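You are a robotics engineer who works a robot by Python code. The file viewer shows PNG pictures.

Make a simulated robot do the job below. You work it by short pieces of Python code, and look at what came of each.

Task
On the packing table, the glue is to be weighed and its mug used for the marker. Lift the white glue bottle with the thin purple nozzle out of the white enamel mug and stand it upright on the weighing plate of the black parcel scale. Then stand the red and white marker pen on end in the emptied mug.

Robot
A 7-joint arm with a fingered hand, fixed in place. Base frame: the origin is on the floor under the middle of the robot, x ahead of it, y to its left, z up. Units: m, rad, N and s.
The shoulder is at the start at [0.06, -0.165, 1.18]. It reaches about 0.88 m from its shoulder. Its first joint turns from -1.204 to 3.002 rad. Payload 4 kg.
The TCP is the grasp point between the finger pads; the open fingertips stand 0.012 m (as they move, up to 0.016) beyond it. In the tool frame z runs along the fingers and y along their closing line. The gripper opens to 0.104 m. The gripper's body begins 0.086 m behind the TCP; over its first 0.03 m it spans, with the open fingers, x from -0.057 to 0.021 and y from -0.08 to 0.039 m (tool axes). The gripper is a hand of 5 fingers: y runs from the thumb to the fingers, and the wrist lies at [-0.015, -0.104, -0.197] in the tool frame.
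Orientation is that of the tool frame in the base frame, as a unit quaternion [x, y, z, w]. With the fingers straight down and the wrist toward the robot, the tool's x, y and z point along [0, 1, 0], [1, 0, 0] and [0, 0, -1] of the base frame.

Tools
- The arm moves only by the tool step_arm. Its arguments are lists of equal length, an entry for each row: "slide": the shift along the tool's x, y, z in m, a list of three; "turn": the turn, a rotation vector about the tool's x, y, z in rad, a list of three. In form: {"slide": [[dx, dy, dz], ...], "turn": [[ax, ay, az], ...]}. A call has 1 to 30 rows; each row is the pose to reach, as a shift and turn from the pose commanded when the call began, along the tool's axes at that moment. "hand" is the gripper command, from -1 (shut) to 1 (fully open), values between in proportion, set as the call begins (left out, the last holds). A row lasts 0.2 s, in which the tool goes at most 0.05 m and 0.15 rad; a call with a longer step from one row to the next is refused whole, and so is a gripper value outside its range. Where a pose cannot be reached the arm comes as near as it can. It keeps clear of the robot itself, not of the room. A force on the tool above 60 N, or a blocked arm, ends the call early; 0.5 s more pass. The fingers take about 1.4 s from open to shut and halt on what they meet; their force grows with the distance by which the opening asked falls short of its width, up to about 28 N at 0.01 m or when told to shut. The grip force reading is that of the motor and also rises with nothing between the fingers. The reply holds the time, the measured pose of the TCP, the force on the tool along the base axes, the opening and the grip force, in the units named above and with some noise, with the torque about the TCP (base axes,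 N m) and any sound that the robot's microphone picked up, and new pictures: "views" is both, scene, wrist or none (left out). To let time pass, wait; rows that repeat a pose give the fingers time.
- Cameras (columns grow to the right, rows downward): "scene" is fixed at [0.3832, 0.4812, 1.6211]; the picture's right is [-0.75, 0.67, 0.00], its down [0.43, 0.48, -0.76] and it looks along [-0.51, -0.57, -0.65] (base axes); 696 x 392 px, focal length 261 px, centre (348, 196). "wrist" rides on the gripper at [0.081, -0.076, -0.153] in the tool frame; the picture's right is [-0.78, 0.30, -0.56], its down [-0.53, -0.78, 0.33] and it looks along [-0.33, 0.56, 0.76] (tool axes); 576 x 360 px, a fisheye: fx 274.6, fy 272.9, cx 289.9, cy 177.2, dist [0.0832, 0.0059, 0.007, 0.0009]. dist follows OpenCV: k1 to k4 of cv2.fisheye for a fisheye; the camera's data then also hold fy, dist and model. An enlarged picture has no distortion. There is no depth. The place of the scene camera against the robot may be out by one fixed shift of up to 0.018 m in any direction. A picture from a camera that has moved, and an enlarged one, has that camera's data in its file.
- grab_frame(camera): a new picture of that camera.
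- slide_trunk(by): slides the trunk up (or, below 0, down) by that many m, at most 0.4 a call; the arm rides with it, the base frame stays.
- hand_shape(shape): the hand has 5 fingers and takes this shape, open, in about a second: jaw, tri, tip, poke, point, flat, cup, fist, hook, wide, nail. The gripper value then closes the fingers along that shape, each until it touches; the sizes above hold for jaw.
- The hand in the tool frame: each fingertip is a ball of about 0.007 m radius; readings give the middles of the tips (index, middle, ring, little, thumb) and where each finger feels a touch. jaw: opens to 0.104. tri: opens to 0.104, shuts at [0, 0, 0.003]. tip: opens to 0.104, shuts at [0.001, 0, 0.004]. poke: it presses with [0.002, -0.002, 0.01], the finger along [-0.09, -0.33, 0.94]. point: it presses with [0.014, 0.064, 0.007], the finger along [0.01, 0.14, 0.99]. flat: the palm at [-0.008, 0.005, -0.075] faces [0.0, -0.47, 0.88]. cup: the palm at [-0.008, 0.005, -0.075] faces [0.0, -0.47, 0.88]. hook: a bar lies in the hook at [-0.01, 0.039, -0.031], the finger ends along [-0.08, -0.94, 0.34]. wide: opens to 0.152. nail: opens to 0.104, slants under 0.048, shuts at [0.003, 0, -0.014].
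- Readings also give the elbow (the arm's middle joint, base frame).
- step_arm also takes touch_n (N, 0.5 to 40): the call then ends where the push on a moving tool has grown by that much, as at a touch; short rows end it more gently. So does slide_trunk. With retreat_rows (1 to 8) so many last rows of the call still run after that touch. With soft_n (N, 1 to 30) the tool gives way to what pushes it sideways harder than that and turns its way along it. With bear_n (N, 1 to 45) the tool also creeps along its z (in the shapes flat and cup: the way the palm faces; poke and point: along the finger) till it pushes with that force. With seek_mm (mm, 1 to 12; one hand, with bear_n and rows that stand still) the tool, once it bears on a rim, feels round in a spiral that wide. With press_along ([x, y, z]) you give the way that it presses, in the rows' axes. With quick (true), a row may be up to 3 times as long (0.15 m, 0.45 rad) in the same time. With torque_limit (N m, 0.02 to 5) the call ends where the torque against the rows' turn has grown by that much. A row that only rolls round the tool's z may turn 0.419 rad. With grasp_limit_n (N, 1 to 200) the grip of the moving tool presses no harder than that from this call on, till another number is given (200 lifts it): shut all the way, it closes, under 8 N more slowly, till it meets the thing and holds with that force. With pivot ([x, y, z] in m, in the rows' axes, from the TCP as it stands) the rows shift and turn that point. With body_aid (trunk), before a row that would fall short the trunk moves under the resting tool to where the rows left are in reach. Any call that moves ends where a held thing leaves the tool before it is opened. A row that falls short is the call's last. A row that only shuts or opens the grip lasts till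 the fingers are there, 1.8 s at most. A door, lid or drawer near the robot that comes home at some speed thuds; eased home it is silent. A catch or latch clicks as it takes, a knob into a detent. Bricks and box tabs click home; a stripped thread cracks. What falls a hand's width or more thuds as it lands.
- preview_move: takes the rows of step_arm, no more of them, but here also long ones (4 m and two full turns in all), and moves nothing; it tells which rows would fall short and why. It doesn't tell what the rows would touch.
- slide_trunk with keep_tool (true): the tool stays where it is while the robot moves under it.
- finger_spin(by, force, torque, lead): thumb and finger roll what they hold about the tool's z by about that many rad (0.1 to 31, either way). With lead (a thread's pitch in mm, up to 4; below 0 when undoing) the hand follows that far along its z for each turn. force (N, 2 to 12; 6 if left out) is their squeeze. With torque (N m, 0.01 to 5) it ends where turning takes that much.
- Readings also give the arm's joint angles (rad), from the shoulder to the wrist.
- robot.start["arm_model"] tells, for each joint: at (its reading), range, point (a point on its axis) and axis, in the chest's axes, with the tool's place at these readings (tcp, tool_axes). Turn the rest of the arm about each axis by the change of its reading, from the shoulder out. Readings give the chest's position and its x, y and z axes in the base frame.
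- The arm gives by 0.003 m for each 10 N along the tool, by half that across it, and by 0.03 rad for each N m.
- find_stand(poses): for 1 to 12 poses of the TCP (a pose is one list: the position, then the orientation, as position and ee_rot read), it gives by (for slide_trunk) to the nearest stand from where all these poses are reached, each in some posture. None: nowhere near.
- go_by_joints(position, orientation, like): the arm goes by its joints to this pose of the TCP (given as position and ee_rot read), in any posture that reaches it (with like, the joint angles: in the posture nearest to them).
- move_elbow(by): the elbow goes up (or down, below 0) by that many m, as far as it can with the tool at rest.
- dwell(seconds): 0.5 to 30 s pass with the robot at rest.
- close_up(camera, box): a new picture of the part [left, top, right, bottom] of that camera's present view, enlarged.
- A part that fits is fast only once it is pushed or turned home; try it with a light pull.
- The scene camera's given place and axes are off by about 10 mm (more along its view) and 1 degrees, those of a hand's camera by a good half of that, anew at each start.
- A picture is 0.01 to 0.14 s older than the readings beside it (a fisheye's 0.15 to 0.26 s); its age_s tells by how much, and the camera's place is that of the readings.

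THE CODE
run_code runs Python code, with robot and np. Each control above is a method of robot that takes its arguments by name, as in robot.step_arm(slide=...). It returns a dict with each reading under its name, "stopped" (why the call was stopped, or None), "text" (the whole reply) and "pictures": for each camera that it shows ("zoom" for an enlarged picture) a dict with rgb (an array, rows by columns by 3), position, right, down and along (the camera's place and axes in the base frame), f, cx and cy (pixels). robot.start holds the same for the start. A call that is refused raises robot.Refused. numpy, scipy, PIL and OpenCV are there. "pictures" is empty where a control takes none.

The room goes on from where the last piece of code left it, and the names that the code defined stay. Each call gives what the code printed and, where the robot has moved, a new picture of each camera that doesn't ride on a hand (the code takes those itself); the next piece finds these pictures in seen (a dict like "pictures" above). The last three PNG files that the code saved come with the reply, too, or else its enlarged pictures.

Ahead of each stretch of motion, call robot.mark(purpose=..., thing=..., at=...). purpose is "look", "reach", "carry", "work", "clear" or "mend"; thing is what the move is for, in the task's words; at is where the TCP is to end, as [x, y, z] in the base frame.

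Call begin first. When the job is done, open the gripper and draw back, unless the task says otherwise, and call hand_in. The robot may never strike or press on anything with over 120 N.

Request:
begin()

```text
The code runs in /workdir/runs/start0.
clock: 0.0
position: [0.3022, -0.4254, 1.1822]
ee_rot: [0.707, 0.707, 0.0, 0.0]
force: [-0.5, 0.5, 0.4]
moment: [-0.03, 0.0, 0.0]
grip_width: 0.1034
grip_force: 0.0
shape: jaw
fingertips: [[0.0057, 0.0574, 0.0034], [-0.0107, 0.0593, 0.0039], [-0.0274, 0.0591, 0.0003], [-0.0429, 0.0568, -0.0191], [-0.0001, -0.0589, 0.0018]]
joint angles: [1.157, 2.178, -0.677, 2.101, 1.997, -1.257, 0.112]
elbow: [-0.1033, -0.4512, 1.2699]
trunk travel left (down, up): [-0.675, 0.235]
chest position: [0.0005, -0.0038, 1.1784]
chest axes: [[1.0, 0.0, 0.0], [0.0, 1.0, 0.0039], [0.0, -0.0039, 1.0]]
at 0 s; pictures: scene
```

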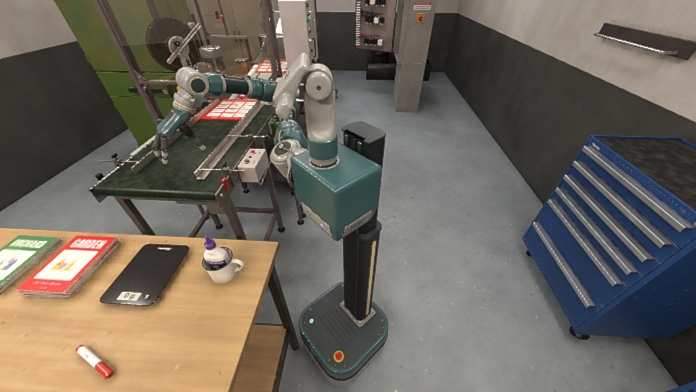

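```python
print(robot.start.keys())
print(robot.start['arm_model'])
p=robot.start['pictures']['scene']
print({k:v for k,v in p.items() if k!='rgb'})
from PIL import Image
z1=robot.close_up(camera='scene',box=[180,225,264,295]); 
print({k:v for k,v in z1['pictures']['zoom'].items() if k!='rgb'}, z1['pictures']['zoom']['rgb'].shape)
z2=robot.close_up(camera='scene',box=[90,230,210,320])
z3=robot.close_up(camera='scene',box=[60,330,140,392])
```

```text
dict_keys(['stopped', 'text', 'clock', 'position', 'ee_rot', 'force', 'moment', 'grip_width', 'grip_force', 'shape', 'fingertips', 'joint angles', 'elbow', 'trunk travel left (down, up)', 'chest position', 'chest axes', 'pictures', 'arm_model'])
{'at': [1.15803, 2.17747, -0.67649, 2.10138, 1.99683, -1.25751, 0.1124], 'range': [[-1.15192, 2.96706], [-0.40143, 2.56563], [-2.56563, 2.56563], [0.03491, 2.51327], [-2.86234, 2.86234], [-2.00713, 2.00713], [-3.00197, 3.00197]], 'point': [[0.0601, -0.0904, 0.0003], [0.0601, -0.1604, 0.0005], [0.0068, -0.2441, 0.0242], [-0.1018, -0.4465, 0.0896], [-0.0066, -0.4531, 0.1317], [0.198, -0.4294, 0.2017], [0.2311, -0.4297, 0.1578]], 'axis': [[0.0, -1.0, 0.0039], [-0.4012, -0.0035, -0.916], [-0.5222, -0.8206, 0.2319], [-0.3356, 0.4478, 0.8288], [0.9405, 0.1091, 0.3219], [0.0898, -0.9932, 0.0744], [0.6018, -0.0054, -0.7987]], 'slides': [False, False, False, False, False, False, False], 'tcp': [0.3025, -0.4157, 0.0044], 'tool_axes': [[-0.0001, 1.0, -0.0069], [1.0, 0.0001, -0.0001], [-0.0001, -0.0069, -1.0]]}
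{'position': array([0.3832, 0.4812, 1.6211]), 'right': array([-0.7462,  0.6657,  0.    ]), 'down': array([ 0.431 ,  0.4832, -0.7621]), 'along': array([-0.5073, -0.5687, -0.6475]), 'f': 261.1, 'cx': 348.0, 'cy': 196.0, 'age_s': 0.118}
{'position': array([0.3832, 0.4812, 1.6211]), 'right': array([-0.7462,  0.6657,  0.    ]), 'down': array([ 0.431 ,  0.4832, -0.7621]), 'along': array([-0.5073, -0.5687, -0.6475]), 'f': 1462.1, 'cx': 1053.6, 'cy': -162.4, 'age_s': 0.118} (392, 696, 3)
at 0 s; pictures: 002_zoom.png, 003_zoom.png, 004_zoom.png
```

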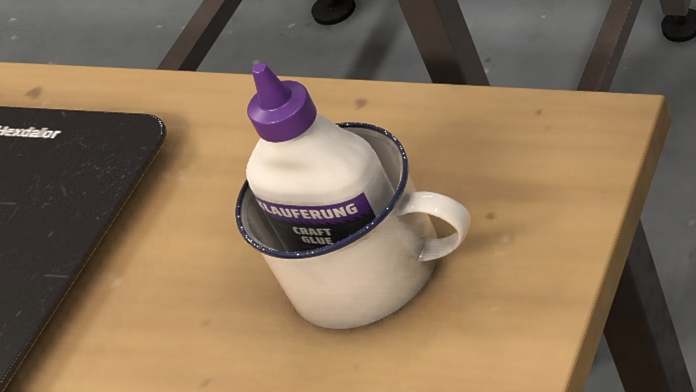

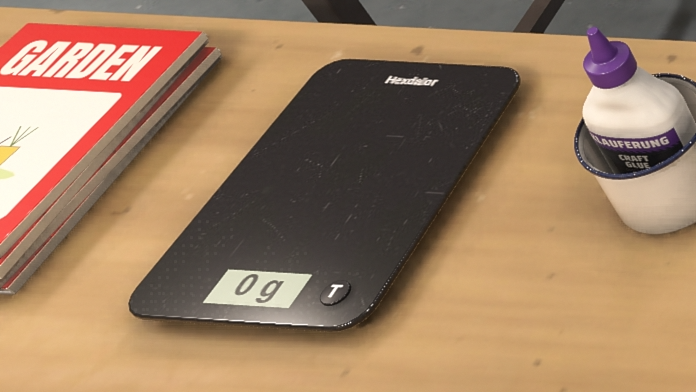

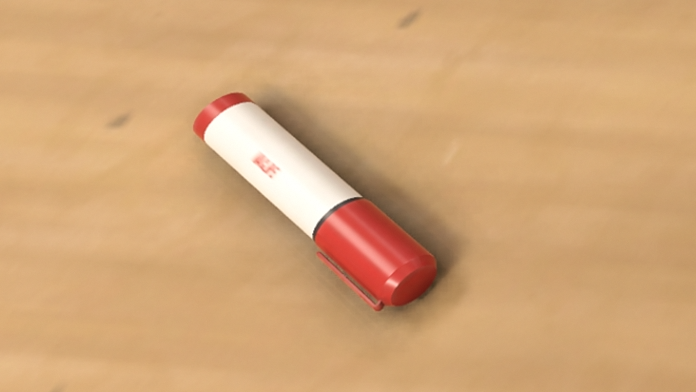

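```python
import cv2
from scipy.spatial.transform import Rotation as Rot
w=robot.grab_frame(camera='wrist'); W0=w['pictures']['wrist']
print({k:v for k,v in W0.items() if k!='rgb'})
Image.fromarray(W0['rgb']).resize((1152,720),Image.LANCZOS).save('w0.png')
S0=robot.grab_frame(camera='scene')['pictures']['scene']
Image.fromarray(S0['rgb']).resize((1392,784),Image.LANCZOS).save('s0.png')
def ray(P,u,v):
    if P.get('dist') is not None and len(P.get('dist'))>0 and np.any(P['dist']):
        K=np.array([[P['f'],0,P['cx']],[0,P.get('fy',P['f']),P['cy']],[0,0,1.]])
        x,y=cv2.fisheye.undistortPoints(np.array([[[u,v]]],float),K,np.array(P['dist'],float))[0,0]
    else:
        x=(u-P['cx'])/P['f']; y=(v-P['cy'])/P.get('fy',P['f'])
    d=np.array(P['along'])+x*np.array(P['right'])+y*np.array(P['down'])
    return np.array(P['position']),d/np.linalg.norm(d)
def onz(P,u,v,z):
    o,d=ray(P,u,v); return o+d*(z-o[2])/d[2]
def proj(P,X):
    X=np.atleast_2d(X)-np.array(P['position'])
    c=np.stack([X@np.array(P['right']),X@np.array(P['down']),X@np.array(P['along'])],1)
    if P.get('dist') is not None and len(P.get('dist'))>0 and np.any(P['dist']):
        K=np.array([[P['f'],0,P['cx']],[0,P.get('fy',P['f']),P['cy']],[0,0,1.]])
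        return cv2.fisheye.projectPoints(c[None].astype(float),np.zeros(3),np.zeros(3),K,np.array(P['dist'],float))[0][0]
    return np.stack([P['cx']+P['f']*c[:,0]/c[:,2],P['cy']+P.get('fy',P['f'])*c[:,1]/c[:,2]],1)
Z1=z1['pictures']['zoom'];Z2=z2['pictures']['zoom'];Z3=z3['pictures']['zoom']
for z in (0.7,0.75,0.8,0.85,0.9):
    print(z,'mug',onz(Z1,365,280,z).round(3),'corner',onz(Z1,664,96,z).round(3),'scale',onz(Z2,340,180,z).round(3),'pen',onz(Z3,210,120,z).round(3),onz(Z3,410,280,z).round(3))
```

```text
{'position': array([ 0.2256, -0.3443,  1.3319]), 'right': array([ 0.2955, -0.7767,  0.5563]), 'down': array([-0.7766, -0.5344, -0.3336]), 'along': array([ 0.5563, -0.3334, -0.7611]), 'f': 274.6, 'cx': 289.9, 'cy': 177.2, 'fy': 272.9, 'dist': array([0.0832, 0.0059, 0.007 , 0.0009]), 'model': 'fisheye', 'age_s': 0.182}
0.7 mug [ 0.356 -0.291  0.7  ] corner [ 0.11  -0.297  0.7  ] scale [ 0.583 -0.516  0.7  ] pen [ 0.818 -0.338  0.7  ] [ 0.752 -0.186  0.7  ]
0.75 mug [ 0.358 -0.249  0.75 ] corner [ 0.125 -0.255  0.75 ] scale [ 0.572 -0.462  0.75 ] pen [ 0.794 -0.294  0.75 ] [ 0.732 -0.15   0.75 ]
0.8 mug [ 0.359 -0.207  0.8  ] corner [ 0.139 -0.212  0.8  ] scale [ 0.561 -0.408  0.8  ] pen [ 0.771 -0.249  0.8  ] [ 0.712 -0.114  0.8  ]
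0.85 mug [ 0.361 -0.165  0.85 ] corner [ 0.154 -0.17   0.85 ] scale [ 0.55  -0.353  0.85 ] pen [ 0.747 -0.205  0.85 ] [ 0.692 -0.077  0.85 ]
0.9 mug [ 0.362 -0.123  0.9  ] corner [ 0.169 -0.128  0.9  ] scale [ 0.54  -0.299  0.9  ] pen [ 0.724 -0.161  0.9  ] [ 0.672 -0.041  0.9  ]
at 0 s; pictures: w0.png, s0.png
```

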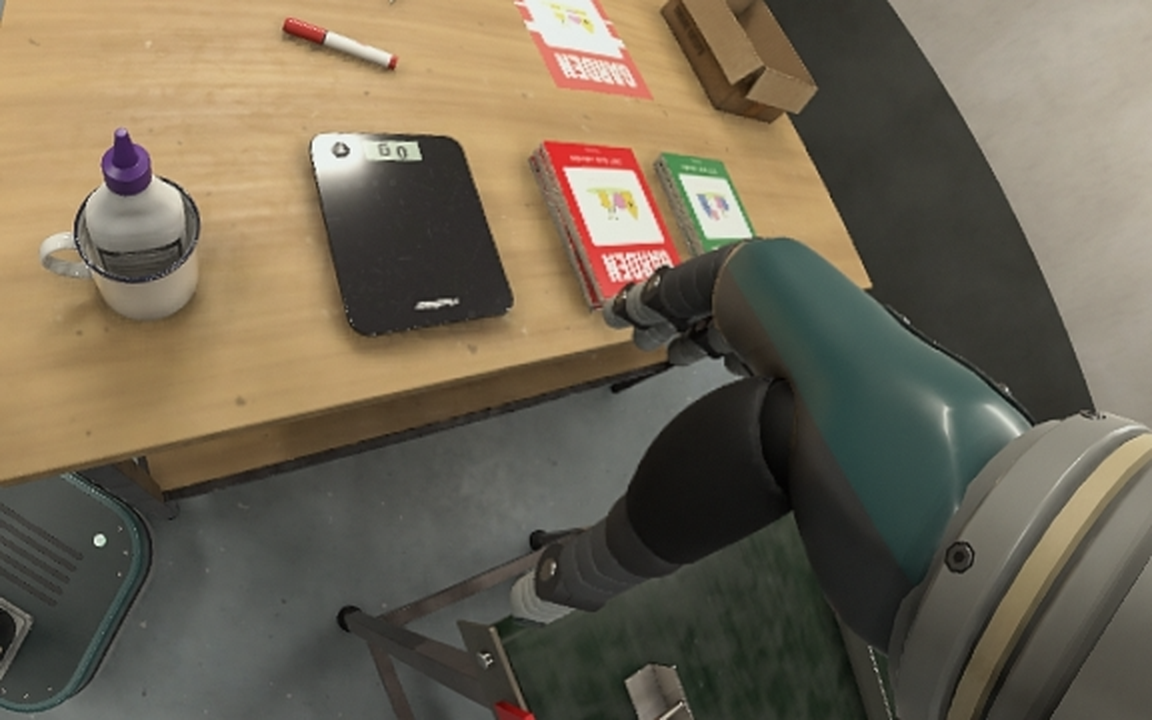

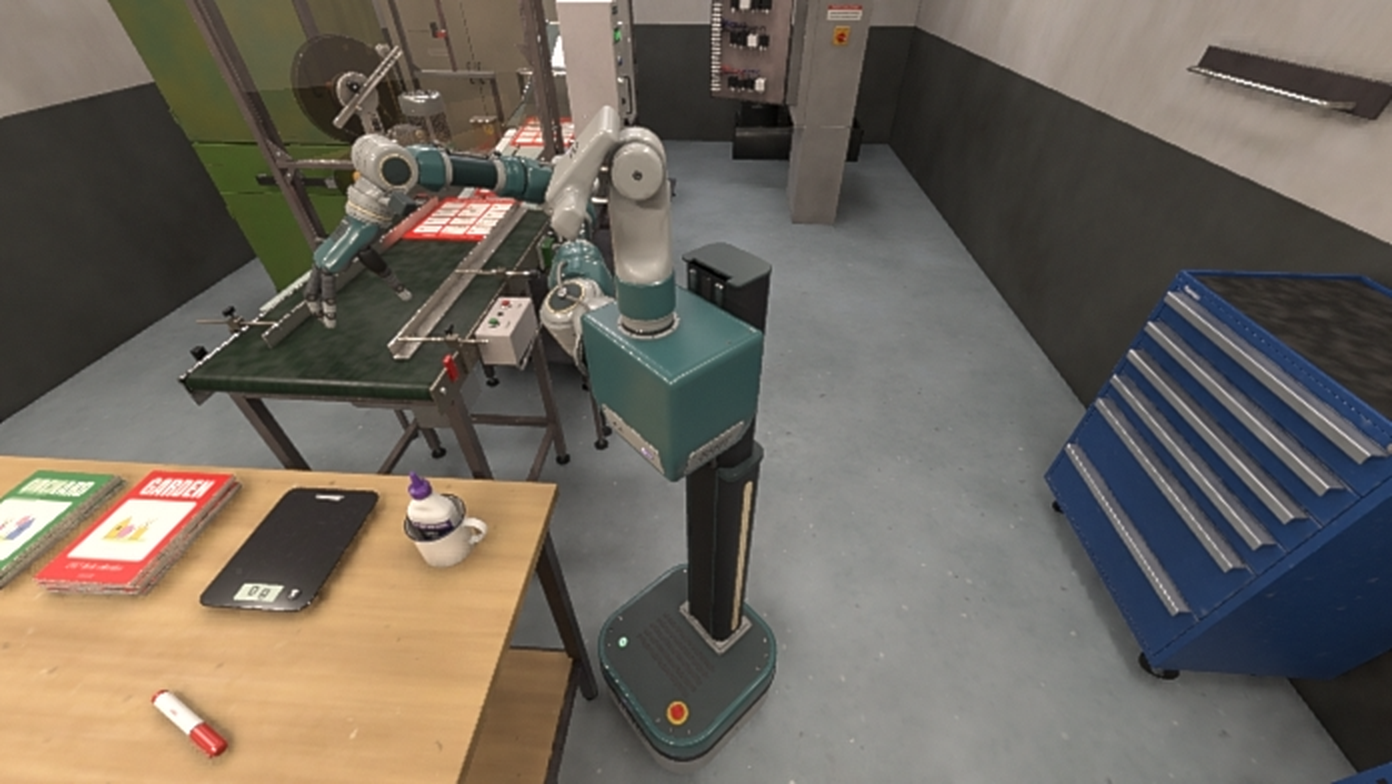

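```python
a=robot.close_up(camera='wrist',box=[10,55,120,170]); A1=a['pictures']['zoom']
a=robot.close_up(camera='wrist',box=[145,55,270,175]); A2=a['pictures']['zoom']
a=robot.close_up(camera='wrist',box=[130,0,210,50]); A3=a['pictures']['zoom']
for A in (A1,A2,A3): print({k:v for k,v in A.items() if k!='rgb'},A['rgb'].shape)
```

```text
{'position': array([ 0.2256, -0.3443,  1.3319]), 'right': array([ 0.2955, -0.7767,  0.5563]), 'down': array([-0.7766, -0.5344, -0.3336]), 'along': array([ 0.5563, -0.3334, -0.7611]), 'f': 738.4, 'cx': 1081.2, 'cy': 536.0, 'age_s': 0.182} (576, 576, 3)
{'position': array([ 0.2256, -0.3443,  1.3319]), 'right': array([ 0.2955, -0.7767,  0.5563]), 'down': array([-0.7766, -0.5344, -0.3336]), 'along': array([ 0.5563, -0.3334, -0.7611]), 'f': 1092.6, 'cx': 654.9, 'cy': 569.9, 'age_s': 0.182} (576, 576, 3)
{'position': array([ 0.2256, -0.3443,  1.3319]), 'right': array([ 0.2955, -0.7767,  0.5563]), 'down': array([-0.7766, -0.5344, -0.3336]), 'along': array([ 0.5563, -0.3334, -0.7611]), 'f': 1427.8, 'cx': 1024.8, 'cy': 1219.1, 'age_s': 0.182} (576, 576, 3)
at 0 s; pictures: 007_zoom.png, 008_zoom.png, 009_zoom.png
```

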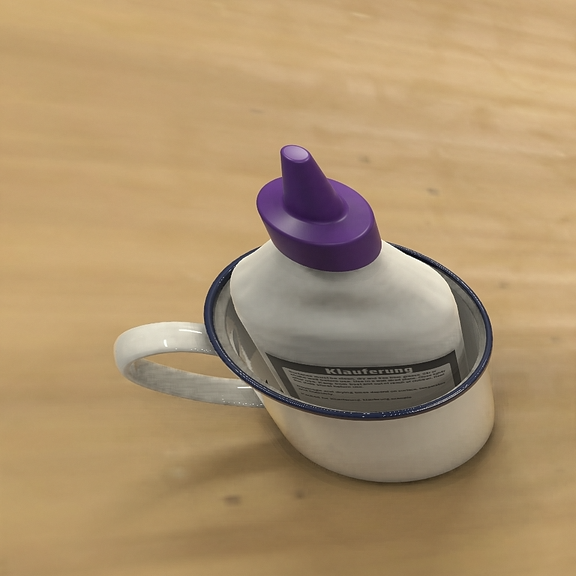

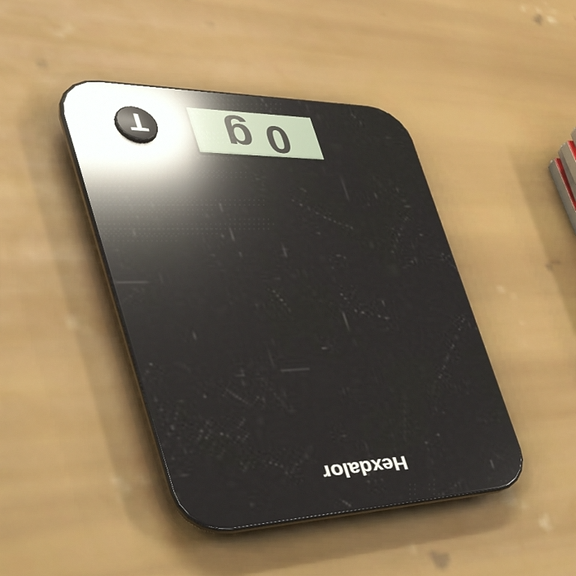

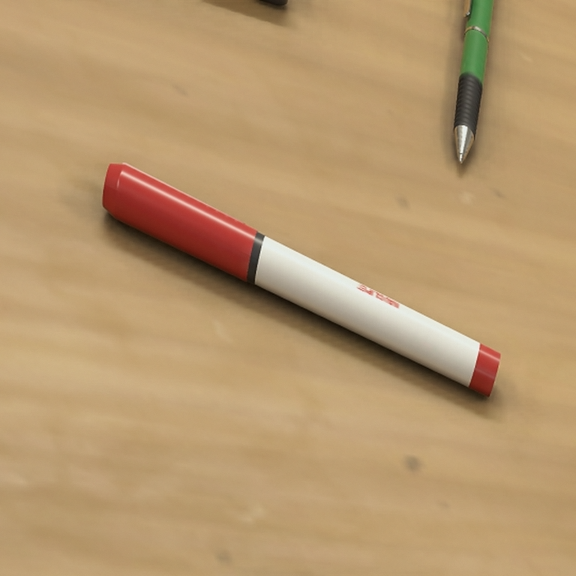

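```python
def tri(*obs):
    A=np.zeros((3,3));b=np.zeros(3);rs=[]
    for P,u,v in obs:
        o,d=ray(P,u,v);M=np.eye(3)-np.outer(d,d);A+=M;b+=M@o;rs.append((o,d))
    X=np.linalg.solve(A,b)
    return X,[np.linalg.norm((np.eye(3)-np.outer(d,d))@(X-o)) for o,d in rs]
pairs={'tip':((Z1,259,66),(A1,294,153)),
'T':((Z2,335,291),(A2,136,123)),
'disp1':((Z2,311,274),(A2,197,152)),
'disp2':((Z2,228,269),(A2,324,160)),
'disp3':((Z2,203,302),(A2,311,116)),
'disp4':((Z2,290,309),(A2,187,107)),
'hex':((Z2,412,81),(A2,366,467)),
'penring':((Z3,338,218),(A3,257,258)),
'penlogo':((Z3,266,165),(A3,380,296)),
'knot':((Z1,360,103),(W0,120.5,200.5)),
}
for k,v in pairs.items():
    X,e=tri(*v);print(k,X.round(4),np.round(e,4))
```

```text
tip [ 0.367  -0.1602  1.052 ] [0.0105 0.0105]
T [ 0.5728 -0.2173  0.8955] [0.0108 0.0108]
disp1 [ 0.5817 -0.2428  0.8946] [0.0099 0.0099]
disp2 [ 0.6237 -0.2857  0.8955] [0.0104 0.0104]
disp3 [ 0.6408 -0.2686  0.8961] [0.0109 0.0109]
disp4 [ 0.5996 -0.2264  0.8929] [0.0115 0.0115]
hex [ 0.4863 -0.3782  0.8972] [0.0114 0.0114]
penring [ 0.7062 -0.1054  0.8833] [0.0098 0.0098]
penlogo [ 0.7227 -0.1425  0.8909] [0.0105 0.0105]
knot [ 0.3233 -0.2837  0.8726] [0.0125 0.0125]
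at 0 s; pictures: none, as the robot has not moved
```

```python
st=robot.start
def pose(r): return np.array(r['position']),Rot.from_quat(r['ee_rot'])
p0,R0=pose(st)
tips=p0+R0.apply(np.array(st['fingertips']))
print(proj(S0,tips), proj(W0,tips))
ZH=robot.close_up(camera='scene',box=[140,120,220,175])['pictures']['zoom']
AH=robot.close_up(camera='wrist',box=[230,120,370,330])['pictures']['zoom']
def draw(P,pts,name,sc=1,col=(0,255,0),lines=()):
    im=cv2.resize(np.ascontiguousarray(P['rgb']),None,fx=sc,fy=sc,interpolation=cv2.INTER_CUBIC)
    if pts is not None:
      for u,v in proj(P,pts): cv2.circle(im,(int(round((u+.5)*sc-.5)),int(round((v+.5)*sc-.5))),2,col,-1)
    for L in lines:
        q=((proj(P,L)+.5)*sc-.5)
        cv2.polylines(im,[np.round(q*16).astype(np.int32)],False,col,1,cv2.LINE_AA,4)
    Image.fromarray(im).save(name)
draw(ZH,tips,'a.png',2);draw(AH,tips,'b.png',2)
print(proj(ZH,tips),proj(AH,tips))
```

```text
[[160.51931497 161.0849361 ]
 [158.57619347 159.31229655]
 [156.77732687 156.19233026]
 [153.453207   148.69624585]
 [198.52116141 147.32418388]] [[306.37012553 161.20249101]
 [321.80211023 170.8119157 ]
 [339.2609562  180.36171453]
 [368.80020433 184.95110982]
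 [262.89837073 311.84679313]]
[[209.26802486 292.86832287]
 [195.41984226 280.23512606]
 [182.59973128 257.99983969]
 [158.909489   204.57696011]
 [480.0984954  194.79858812]] [[300.17192331 108.36266901]
 [338.9831242  132.56424719]
 [383.38489398 156.72329465]
 [460.47128276 168.62560053]
 [186.787188   510.53908157]]
at 0 s; pictures: a.png, b.png
```

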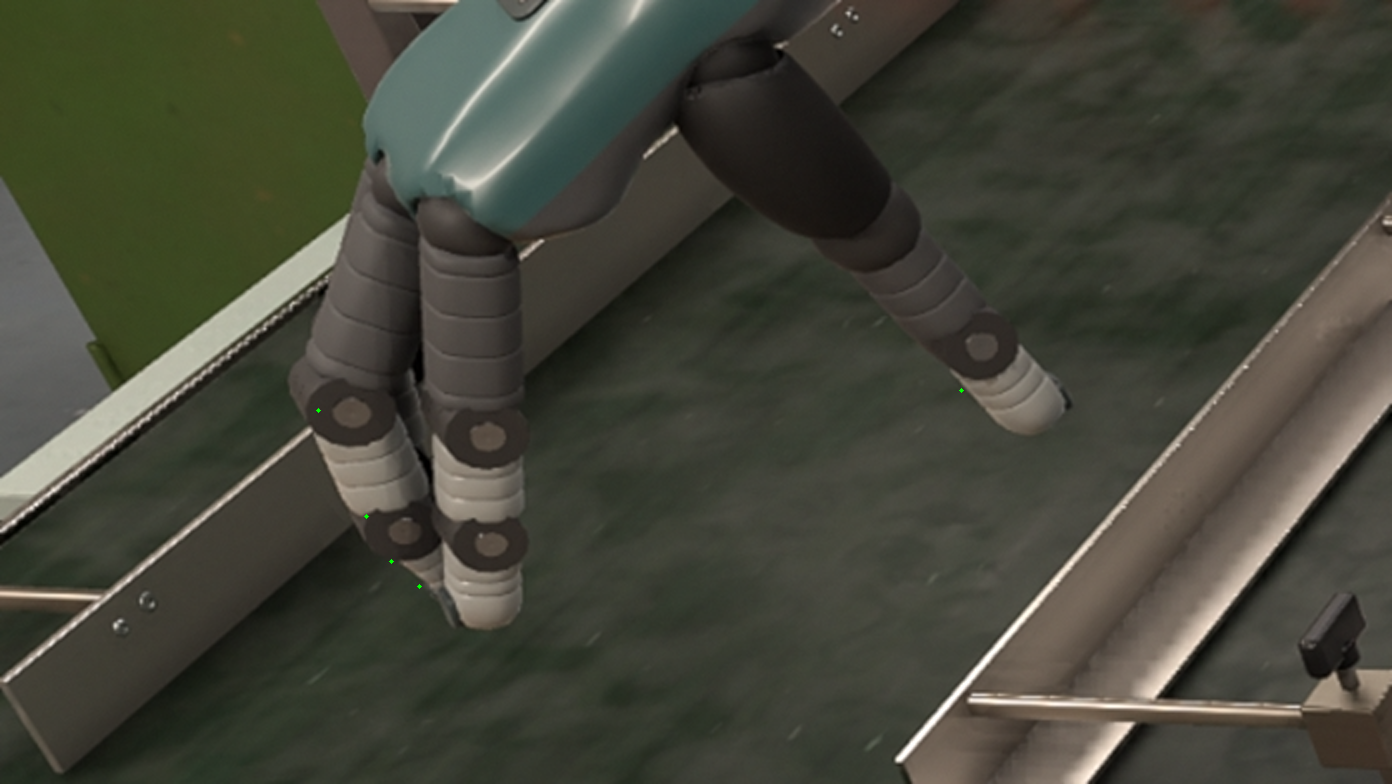

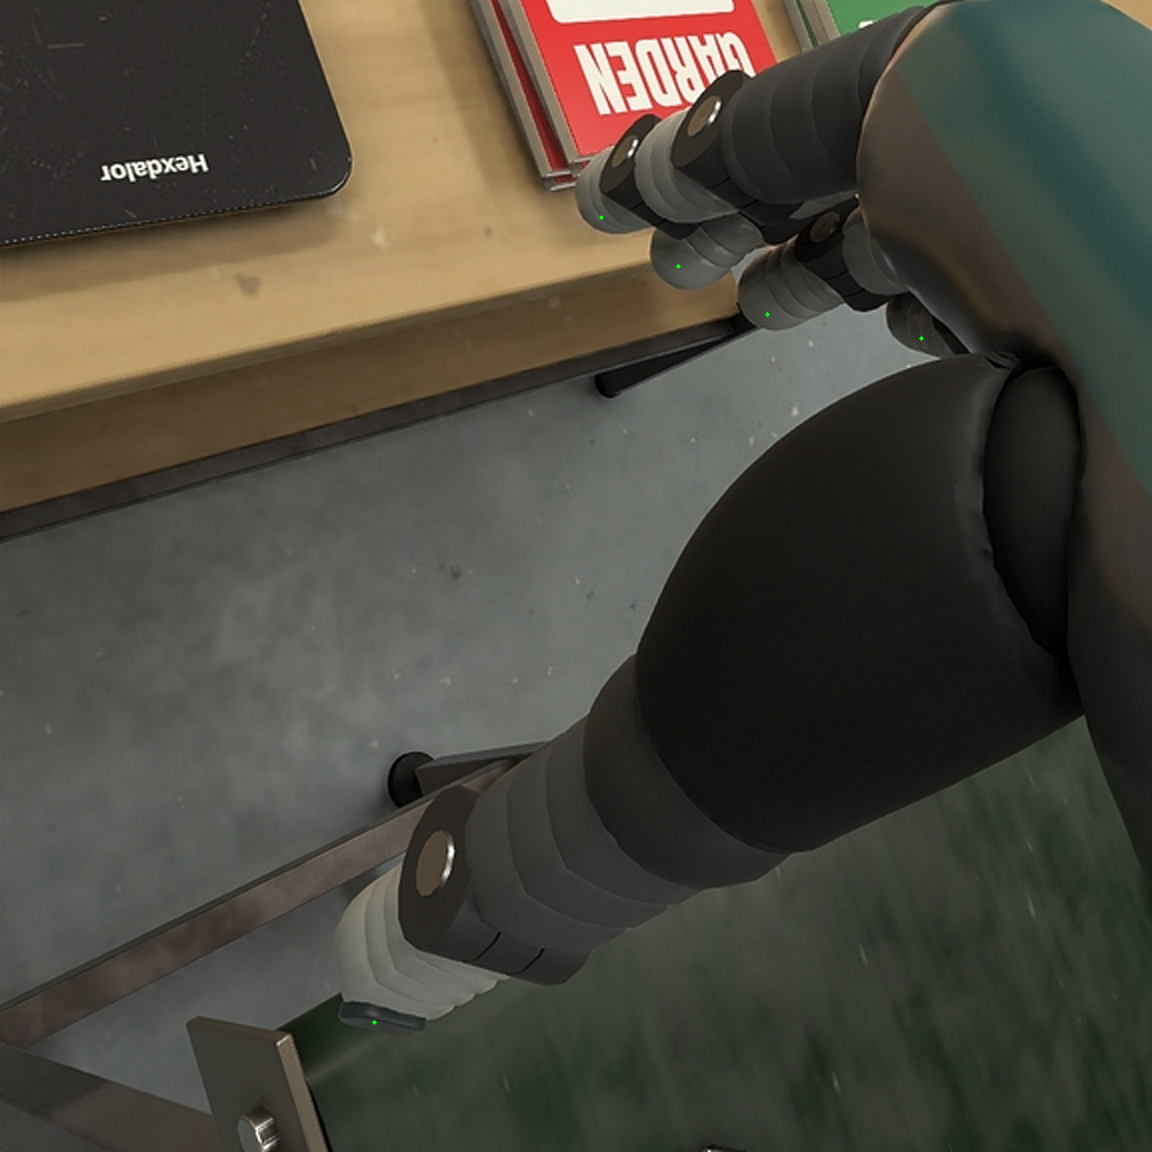

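```python
from scipy.optimize import least_squares
for P in (S0,Z1,Z2,Z3,ZH): P['cam']='s'
for P in (W0,A1,A2,A3,AH): P['cam']='w'
def corr(P,c=None):
    c=CAL if c is None else c
    k=c[:6] if P['cam']=='s' else c[6:12]
    M=np.array([P['right'],P['down'],P['along']]).T
    U,_,Vt=np.linalg.svd(M);M=U@Vt
    M2=M@Rot.from_rotvec(k[3:]).as_matrix()
    Q=dict(P);Q['position']=np.array(P['position'])+M@k[:3];Q['right'],Q['down'],Q['along']=M2.T
    return Q
def rres(Q,u,v,X):
    o,d=ray(Q,u,v); e=X-o; e=e-d*(e@d); return e
known=[(ZH,243.5,298.5,tips[0],.002),(ZH,515,201,tips[4],.002),
(AH,306,99,tips[0],.001),(AH,343,126,tips[1],.001),(AH,387.5,146.5,tips[2],.001),(AH,192.5,482.5,tips[4],.002)]
pts={k:list(v) for k,v in pairs.items() if k not in('penring','knot')}
flat=['disp1','disp2','disp3','disp4','hex']
def BA(verbose=True):
    global CAL,XS
    names=list(pts)
    x0=np.concatenate([np.zeros(12)]+[tri(*pts[n])[0] for n in names])
    sig=np.array([.011,.011,.015]+[.012]*3+[.004]*3+[.008]*3)
    def f(x):
        c=x[:12];r=[c/sig];cache={}
        def C(P):
            if id(P) not in cache: cache[id(P)]=corr(P,c)
            return cache[id(P)]
        for P,u,v,X,s in known: r.append(rres(C(P),u,v,X)/s)
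        X=dict(zip(names,x[12:].reshape(-1,3)))
        for n in names:
            for P,u,v in pts[n]: r.append(rres(C(P),u,v,X[n])/.001)
        zs=np.array([X[n][2] for n in flat]);r.append((zs-zs.mean())/.0007)
        return np.concatenate(r)
    s=least_squares(f,x0,x_scale=.01)
    CAL=s.x[:12];XS=dict(zip(names,s.x[12:].reshape(-1,3)))
    cov=np.linalg.inv(s.jac.T@s.jac);sd=np.sqrt(np.diag(cov))
    if verbose:
        print('cost',s.cost,'CAL',CAL.round(4))
        for i,n in enumerate(names): print(n,XS[n].round(4),'sd',sd[12+3*i:15+3*i].round(4),[round(np.linalg.norm(rres(corr(P),u,v,XS[n]))*1e3,1) for P,u,v in pts[n]])
        print([round(np.linalg.norm(rres(corr(P),u,v,X))*1e3,1) for P,u,v,X,s in known])
BA()
```

```text
cost 5.639485723787886 CAL [-0.0101 -0.0025  0.0025 -0.0024 -0.0074  0.0034 -0.0008  0.0028 -0.0048
 -0.0013 -0.0054 -0.0016]
tip [ 0.3694 -0.1615  1.0572] sd [0.0023 0.0029 0.0031] [np.float64(0.4), np.float64(0.4)]
T [ 0.5754 -0.2179  0.9004] sd [0.0043 0.0031 0.0051] [np.float64(0.1), np.float64(0.1)]
disp1 [ 0.5845 -0.2434  0.8992] sd [0.0043 0.003  0.005 ] [np.float64(0.9), np.float64(0.9)]
disp2 [ 0.6272 -0.2864  0.8992] sd [0.0047 0.003  0.005 ] [np.float64(0.3), np.float64(0.3)]
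disp3 [ 0.6445 -0.2693  0.8994] sd [0.005  0.0031 0.005 ] [np.float64(0.4), np.float64(0.5)]
disp4 [ 0.6019 -0.2266  0.8988] sd [0.0045 0.0031 0.005 ] [np.float64(1.1), np.float64(0.8)]
hex [ 0.4906 -0.3801  0.8993] sd [0.0032 0.0026 0.005 ] [np.float64(0.5), np.float64(0.6)]
penlogo [ 0.7244 -0.1426  0.8965] sd [0.0062 0.004  0.0057] [np.float64(0.1), np.float64(0.1)]
[np.float64(1.5), np.float64(0.7), np.float64(0.2), np.float64(0.8), np.float64(0.3), np.float64(1.0)]
at 0 s; pictures: none, as the robot has not moved
```

```python
def circ(c,r,n=60):
    t=np.linspace(0,2*np.pi,n);return np.array(c)+r*np.stack([np.cos(t),np.sin(t),0*t],1)
def fitcirc(obs,x0,z=None):
    def f(x):
        zz=x[2] if z is None else z
        return [np.linalg.norm(onz(corr(P),u,v,zz)[:2]-x[:2])-x[3] for P,L in obs for u,v in L]+([x[2]-z] if z is not None else [])
    s=least_squares(f,x0);return s.x,np.abs(s.fun).max()
rimZ=[(239,212),(247,240),(285,256),(330,248),(375,224),(403,185),(404,155),(385,131),(350,125)]
rimA=[(209,315),(222,275),(225,358),(275,398),(350,415),(420,410),(470,385),(490,340),(470,295),(420,259)]
print('rim',fitcirc([(Z1,rimZ),(A1,rimA)],[.36,-.16,.96,.04]))
botZ=[(305,318),(340,329),(380,320),(415,297),(434,270)]
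botA=[(310,458),(350,477),(400,483),(450,473),(485,447)]
print('bot',fitcirc([(Z1,botZ),(A1,botA)],[.36,-.16,.88,.04]))
capZ=[(248,108),(258,122),(280,122),(300,108),(306,92),(295,81)]
capA=[(257,200),(270,226),(300,241),(335,245),(365,235),(374,215),(355,191),(275,179)]
print('captop',fitcirc([(Z1,capZ),(A1,capA)],[.36,-.16,1.02,.017]))
capZ2=[(260,135),(277,142),(300,134),(315,117)]
capA2=[(275,245),(300,264),(335,271),(365,266),(381,247)]
print('capbot',fitcirc([(Z1,capZ2),(A1,capA2)],[.36,-.16,1.0,.017]))
for u,v in [(60,80),(395,108),(530,485),(195,535)]: print('scale',onz(corr(A2),u,v,.899).round(3))
for u,v in [(106,185),(258,258),(495,372)]: print('pen',onz(corr(A3),u,v,.888).round(4))
for u,v in [(217,112),(338,222),(413,284)]: print('penS',onz(corr(Z3),u,v,.888).round(4))
print('green',onz(corr(A3),461,162,.884),'other',onz(corr(A3),280,3,.884))
print('handle',tri((corr(Z1),462,215),(corr(A1),122,345)))
print('corner',onz(corr(Z1),664,96,.88),onz(corr(Z1),0,63,.88),onz(corr(Z1),568,391,.88))
```

```text
rim (array([ 0.37048008, -0.16165665,  0.95619512,  0.04293156]), np.float64(0.0013228872282211174))
bot (array([ 0.37124093, -0.16278237,  0.87693878,  0.03903034]), np.float64(0.001352990363655833))
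captop (array([ 0.37014738, -0.16142954,  1.02960498,  0.01421976]), np.float64(0.0007306639955971771))
capbot (array([ 0.37022799, -0.16154675,  1.01455917,  0.01397771]), np.float64(0.0005839734387921187))
scale [ 0.571 -0.185  0.899]
scale [ 0.687 -0.297  0.899]
scale [ 0.535 -0.452  0.899]
scale [ 0.42  -0.337  0.899]
pen [ 0.6887 -0.0606  0.888 ]
pen [ 0.708  -0.1051  0.888 ]
pen [ 0.7421 -0.1841  0.888 ]
penS [ 0.7418 -0.1878  0.888 ]
penS [ 0.7091 -0.1059  0.888 ]
penS [ 0.69   -0.0611  0.888 ]
green [ 0.83758167 -0.11554317  0.884     ] other [ 0.83939479 -0.03290992  0.884     ]
handle (array([ 0.32146461, -0.11051193,  0.93742564]), [np.float64(0.0028159008751189123), np.float64(0.002815900875118983)])
corner [ 0.1754351  -0.15780322  0.88      ] [ 0.49121149 -0.47867651  0.88      ] [ 0.31883877 -0.01210832  0.88      ]
at 0 s; pictures: none, as the robot has not moved
```

```python
from scipy.spatial.transform import Slerp
Rdown=Rot.from_matrix(np.array([[0,1,0],[1,0,0],[0,0,-1]]).T)
def ori(yaw,tilt=0,pitch=0):
    return Rot.from_euler('z',yaw,degrees=True)*Rdown*Rot.from_euler('y',tilt,degrees=True)*Rot.from_euler('x',pitch,degrees=True)
CMD=[p0.copy(),Rdown]
def rows(poses,base=None):
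    p,R=base or CMD
    return dict(slide=[R.inv().apply(q-p).tolist() for q,_ in poses],turn=[(R.inv()*Q).as_rotvec().tolist() for _,Q in poses])
for yaw in (20,45,60,75,90):
    R=ori(yaw)
    P_=[(np.array([.37,-.162,1.10]),R),(np.array([.37,-.162,1.025]),R),(np.array([.37,-.162,1.14]),R),(np.array([.547,-.324,1.14]),R),(np.array([.547,-.324,1.043]),R)]
    r=robot.preview_move(**rows(P_));print(yaw,r['text'])
print(r.keys())
```

```text
20 would fall short: row 2, 3 (row 2: joint 4 at its end (1 is at the shoulder); short by 0.051 m and 0.0 rad; another posture of the arm reaches the last pose; with body_aid the robot looks for a place from which the rows are in reach)
fingertips at the last pose, as now bent (base frame): [[0.6, -0.297, 1.039], [0.606, -0.312, 1.038], [0.612, -0.328, 1.042], [0.616, -0.343, 1.061], [0.492, -0.342, 1.04]]
45 every row is in reach
fingertips at the last pose, as now bent (base frame): [[0.584, -0.277, 1.039], [0.597, -0.288, 1.038], [0.609, -0.3, 1.042], [0.618, -0.312, 1.061], [0.506, -0.364, 1.04]]
60 every row is in reach
fingertips at the last pose, as now bent (base frame): [[0.571, -0.269, 1.039], [0.586, -0.277, 1.038], [0.601, -0.285, 1.042], [0.613, -0.294, 1.061], [0.518, -0.373, 1.04]]
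75 every row is in reach
fingertips at the last pose, as now bent (base frame): [[0.556, -0.265, 1.039], [0.573, -0.268, 1.038], [0.59, -0.272, 1.042], [0.604, -0.278, 1.061], [0.532, -0.379, 1.04]]
90 every row is in reach
fingertips at the last pose, as now bent (base frame): [[0.541, -0.264, 1.039], [0.558, -0.263, 1.038], [0.575, -0.263, 1.042], [0.59, -0.265, 1.061], [0.547, -0.381, 1.04]]
dict_keys(['stopped', 'text', 'every row is in reach', 'fingertips at the last pose, as now bent (base frame)', 'pictures'])
at 0 s; pictures: scene
```

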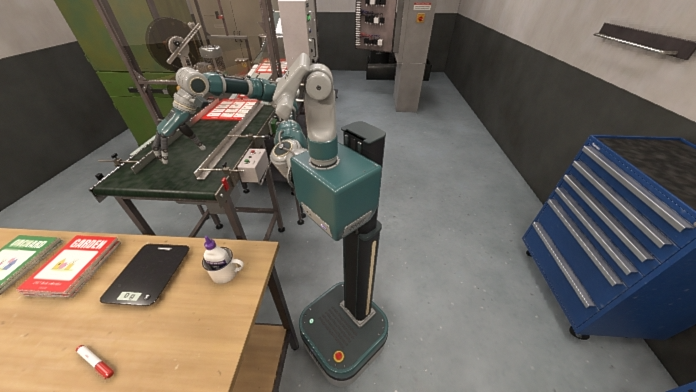

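```python
from scipy.ndimage import gaussian_filter1d
def path(wps,v=0.035,w=0.11,blend=0.015,nmin=2,ease=True):
    P=[CMD[0]]+[np.array(a,float) for a,_ in wps];Rs=[CMD[1]]+[b for _,b in wps]
    L=[max(np.linalg.norm(P[i+1]-P[i])/v,(Rs[i].inv()*Rs[i+1]).magnitude()/w,1e-6) for i in range(len(P)-1)]
    T=np.r_[0,np.cumsum(L)];N=1000;t=np.linspace(0,T[-1],N)
    X=np.stack([np.interp(t,T,np.array(P)[:,k]) for k in range(3)],1)
    RV=(Rs[0].inv()*Slerp(T,Rot.concatenate(Rs))(np.clip(t,0,T[-1]))).as_rotvec()
    Y=np.c_[X,RV]
    if len(wps)>1 and blend>0:
        s=blend/v/T[-1]*N
        Ye=np.r_[2*Y[0]-Y[:0:-1],Y,2*Y[-1]-Y[-2::-1]];Y=gaussian_filter1d(Ye,s,axis=0)[N-1:2*N-1]
    n=max(nmin,int(np.ceil(T[-1]+(2 if ease else 0))))
    if ease:
        g=np.linspace(0,n,2001);ra=min(2,n/2);vel=np.minimum(1,np.minimum(g,n-g)/ra);c=np.cumsum(vel);c/=c[-1];u=np.interp(np.arange(1,n+1),g,c)
    else: u=np.arange(1,n+1)/n
    out=[]
    for a in u:
        y=Y[int(round(a*(N-1)))];out.append((y[:3].copy(),Rs[0]*Rot.from_rotvec(y[3:])))
    out[-1]=(P[-1],Rs[-1]);return out
def go(poses,**kw):
    global LAST
    r=robot.step_arm(**rows(poses),**kw);LAST=r
    if r['stopped'] is None: CMD[0],CMD[1]=poses[-1][0].copy(),poses[-1][1]
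    else: CMD[0],CMD[1]=pose(r)
    print(r['text']);return r
def zoom(cam,X,half):
    P=robot.grab_frame(camera=cam)['pictures'][cam];P['cam']=cam[0]
    u,v=proj(corr(P),X)[0];H,W=P['rgb'].shape[:2];hx,hy=(half,half) if np.isscalar(half) else half
    b=[int(max(0,u-hx)),int(max(0,v-hy)),int(min(W,u+hx)),int(min(H,v+hy))]
    Z=robot.close_up(camera=cam,box=b)['pictures']['zoom'];Z['cam']=cam[0];return Z
def grab(cam):
    P=robot.grab_frame(camera=cam)['pictures'][cam];P['cam']=cam[0];return P
Rb=ori(60);cap=np.array([.3702,-.1615,1.022])
hov=cap+Rb.apply([.0025,0,0]);hov[2]=1.092
pp=path([(hov+[-.006,-.025,.035],ori(52)),(hov,Rb)],v=.04)
print(len(pp),robot.preview_move(**rows(pp))['text'])
robot.mark(purpose='reach',thing='white glue bottle',at=hov.tolist())
r=go(pp,hand=0.2)
robot_t=r
W1=grab('wrist');Image.fromarray(W1['rgb']).resize((1152,720),Image.LANCZOS).save('w1.png')
```

```text
12 every row is in reach
fingertips at the last pose, as now bent (base frame): [[0.392, -0.105, 1.088], [0.407, -0.113, 1.087], [0.422, -0.121, 1.091], [0.434, -0.131, 1.11], [0.339, -0.21, 1.089]]
clock: 3.6
position: [0.3665, -0.1568, 1.0937]
ee_rot: [0.259, 0.966, 0.002, -0.001]
force: [-0.4, 0.1, -0.1]
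moment: [-0.01, 0.04, -0.01]
grip_width: 0.0611
grip_force: 0.0
shape: jaw
fingertips: [[0.0063, 0.0382, 0.0045], [-0.011, 0.0382, 0.0035], [-0.027, 0.039, 0.0005], [-0.0422, 0.0412, -0.0122], [0.0007, -0.0384, 0.0028]]
joint angles: [1.021, 1.237, -0.51, 2.318, 1.819, -1.429, 0.003]
elbow: [0.1732, -0.4847, 1.1309]
joints allow a turn about the tool's z of: [0.698, -3.142]
trunk travel left (down, up): [-0.675, 0.235]
chest position: [0.0021, -0.0042, 1.1811]
chest axes: [[1.0, 0.0, -0.0015], [0.0, 1.0, 0.0033], [0.0015, -0.0033, 1.0]]
at 4 s; pictures: scene, w1.png
```

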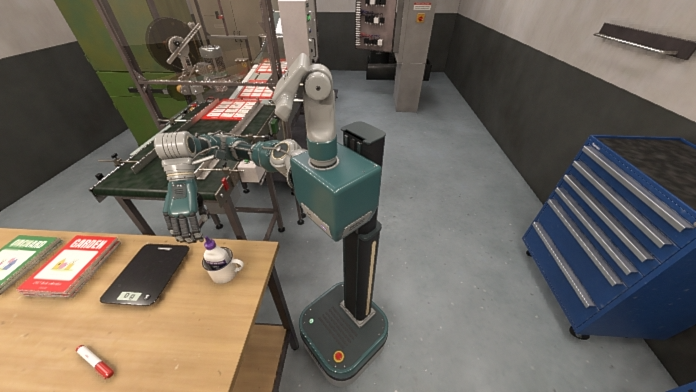

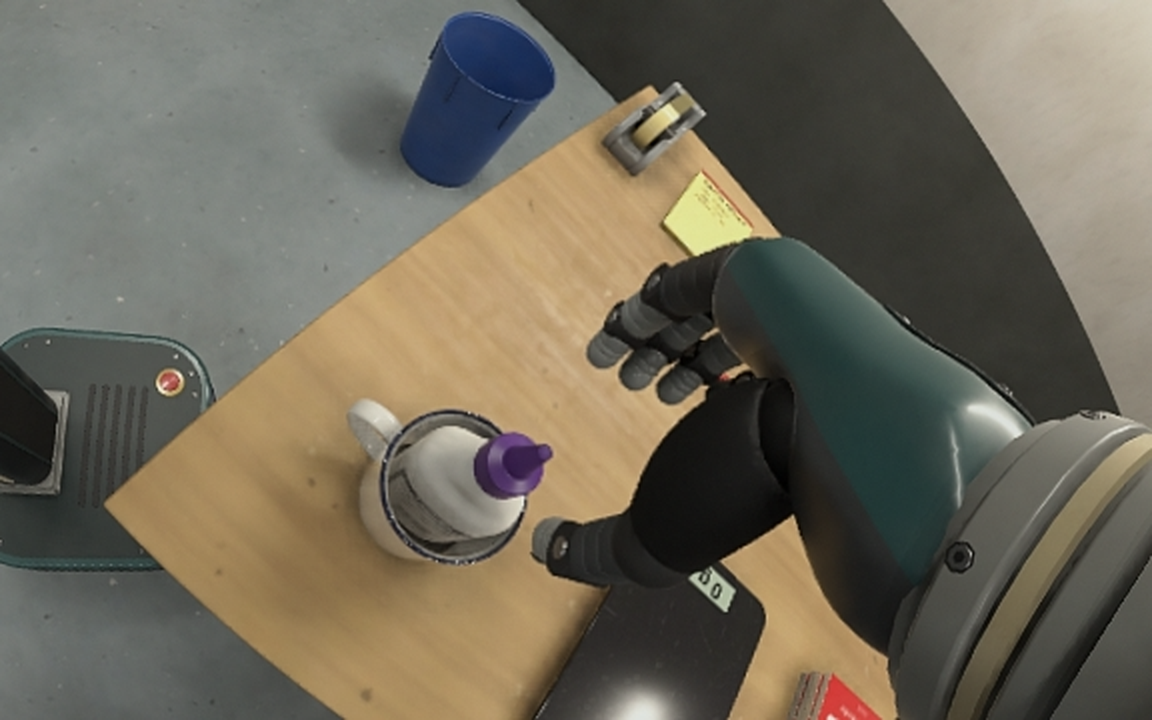

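```python
g=robot.grab_frame(camera='wrist');print(g['text'])
p1,R1=pose(r);tips1=p1+R1.apply(np.array(r['fingertips']))
B1=zoom('wrist',[.37,-.162,1.04],70)
B2=zoom('scene',[.37,-.162,1.04],40)
B3=zoom('wrist',XS['disp3'],70)
print(W1['position'],B1['position'])
L=[circ([.3705,-.1617,.9562],.0429),circ([.3702,-.1615,1.0296],.0142),circ([.3702,-.1615,1.0146],.014)]
draw(corr(B1),np.r_[tips1,[XS['tip']]],'a.png',2,lines=L);draw(corr(B2),np.r_[tips1,[XS['tip']]],'b.png',2,lines=L)
draw(corr(B3),np.array([XS[k] for k in XS]),'c.png',2)
```

```text
taken
[ 0.2579 -0.184   1.2449] [ 0.2579 -0.184   1.2449]
at 4 s; pictures: a.png, b.png, c.png
```

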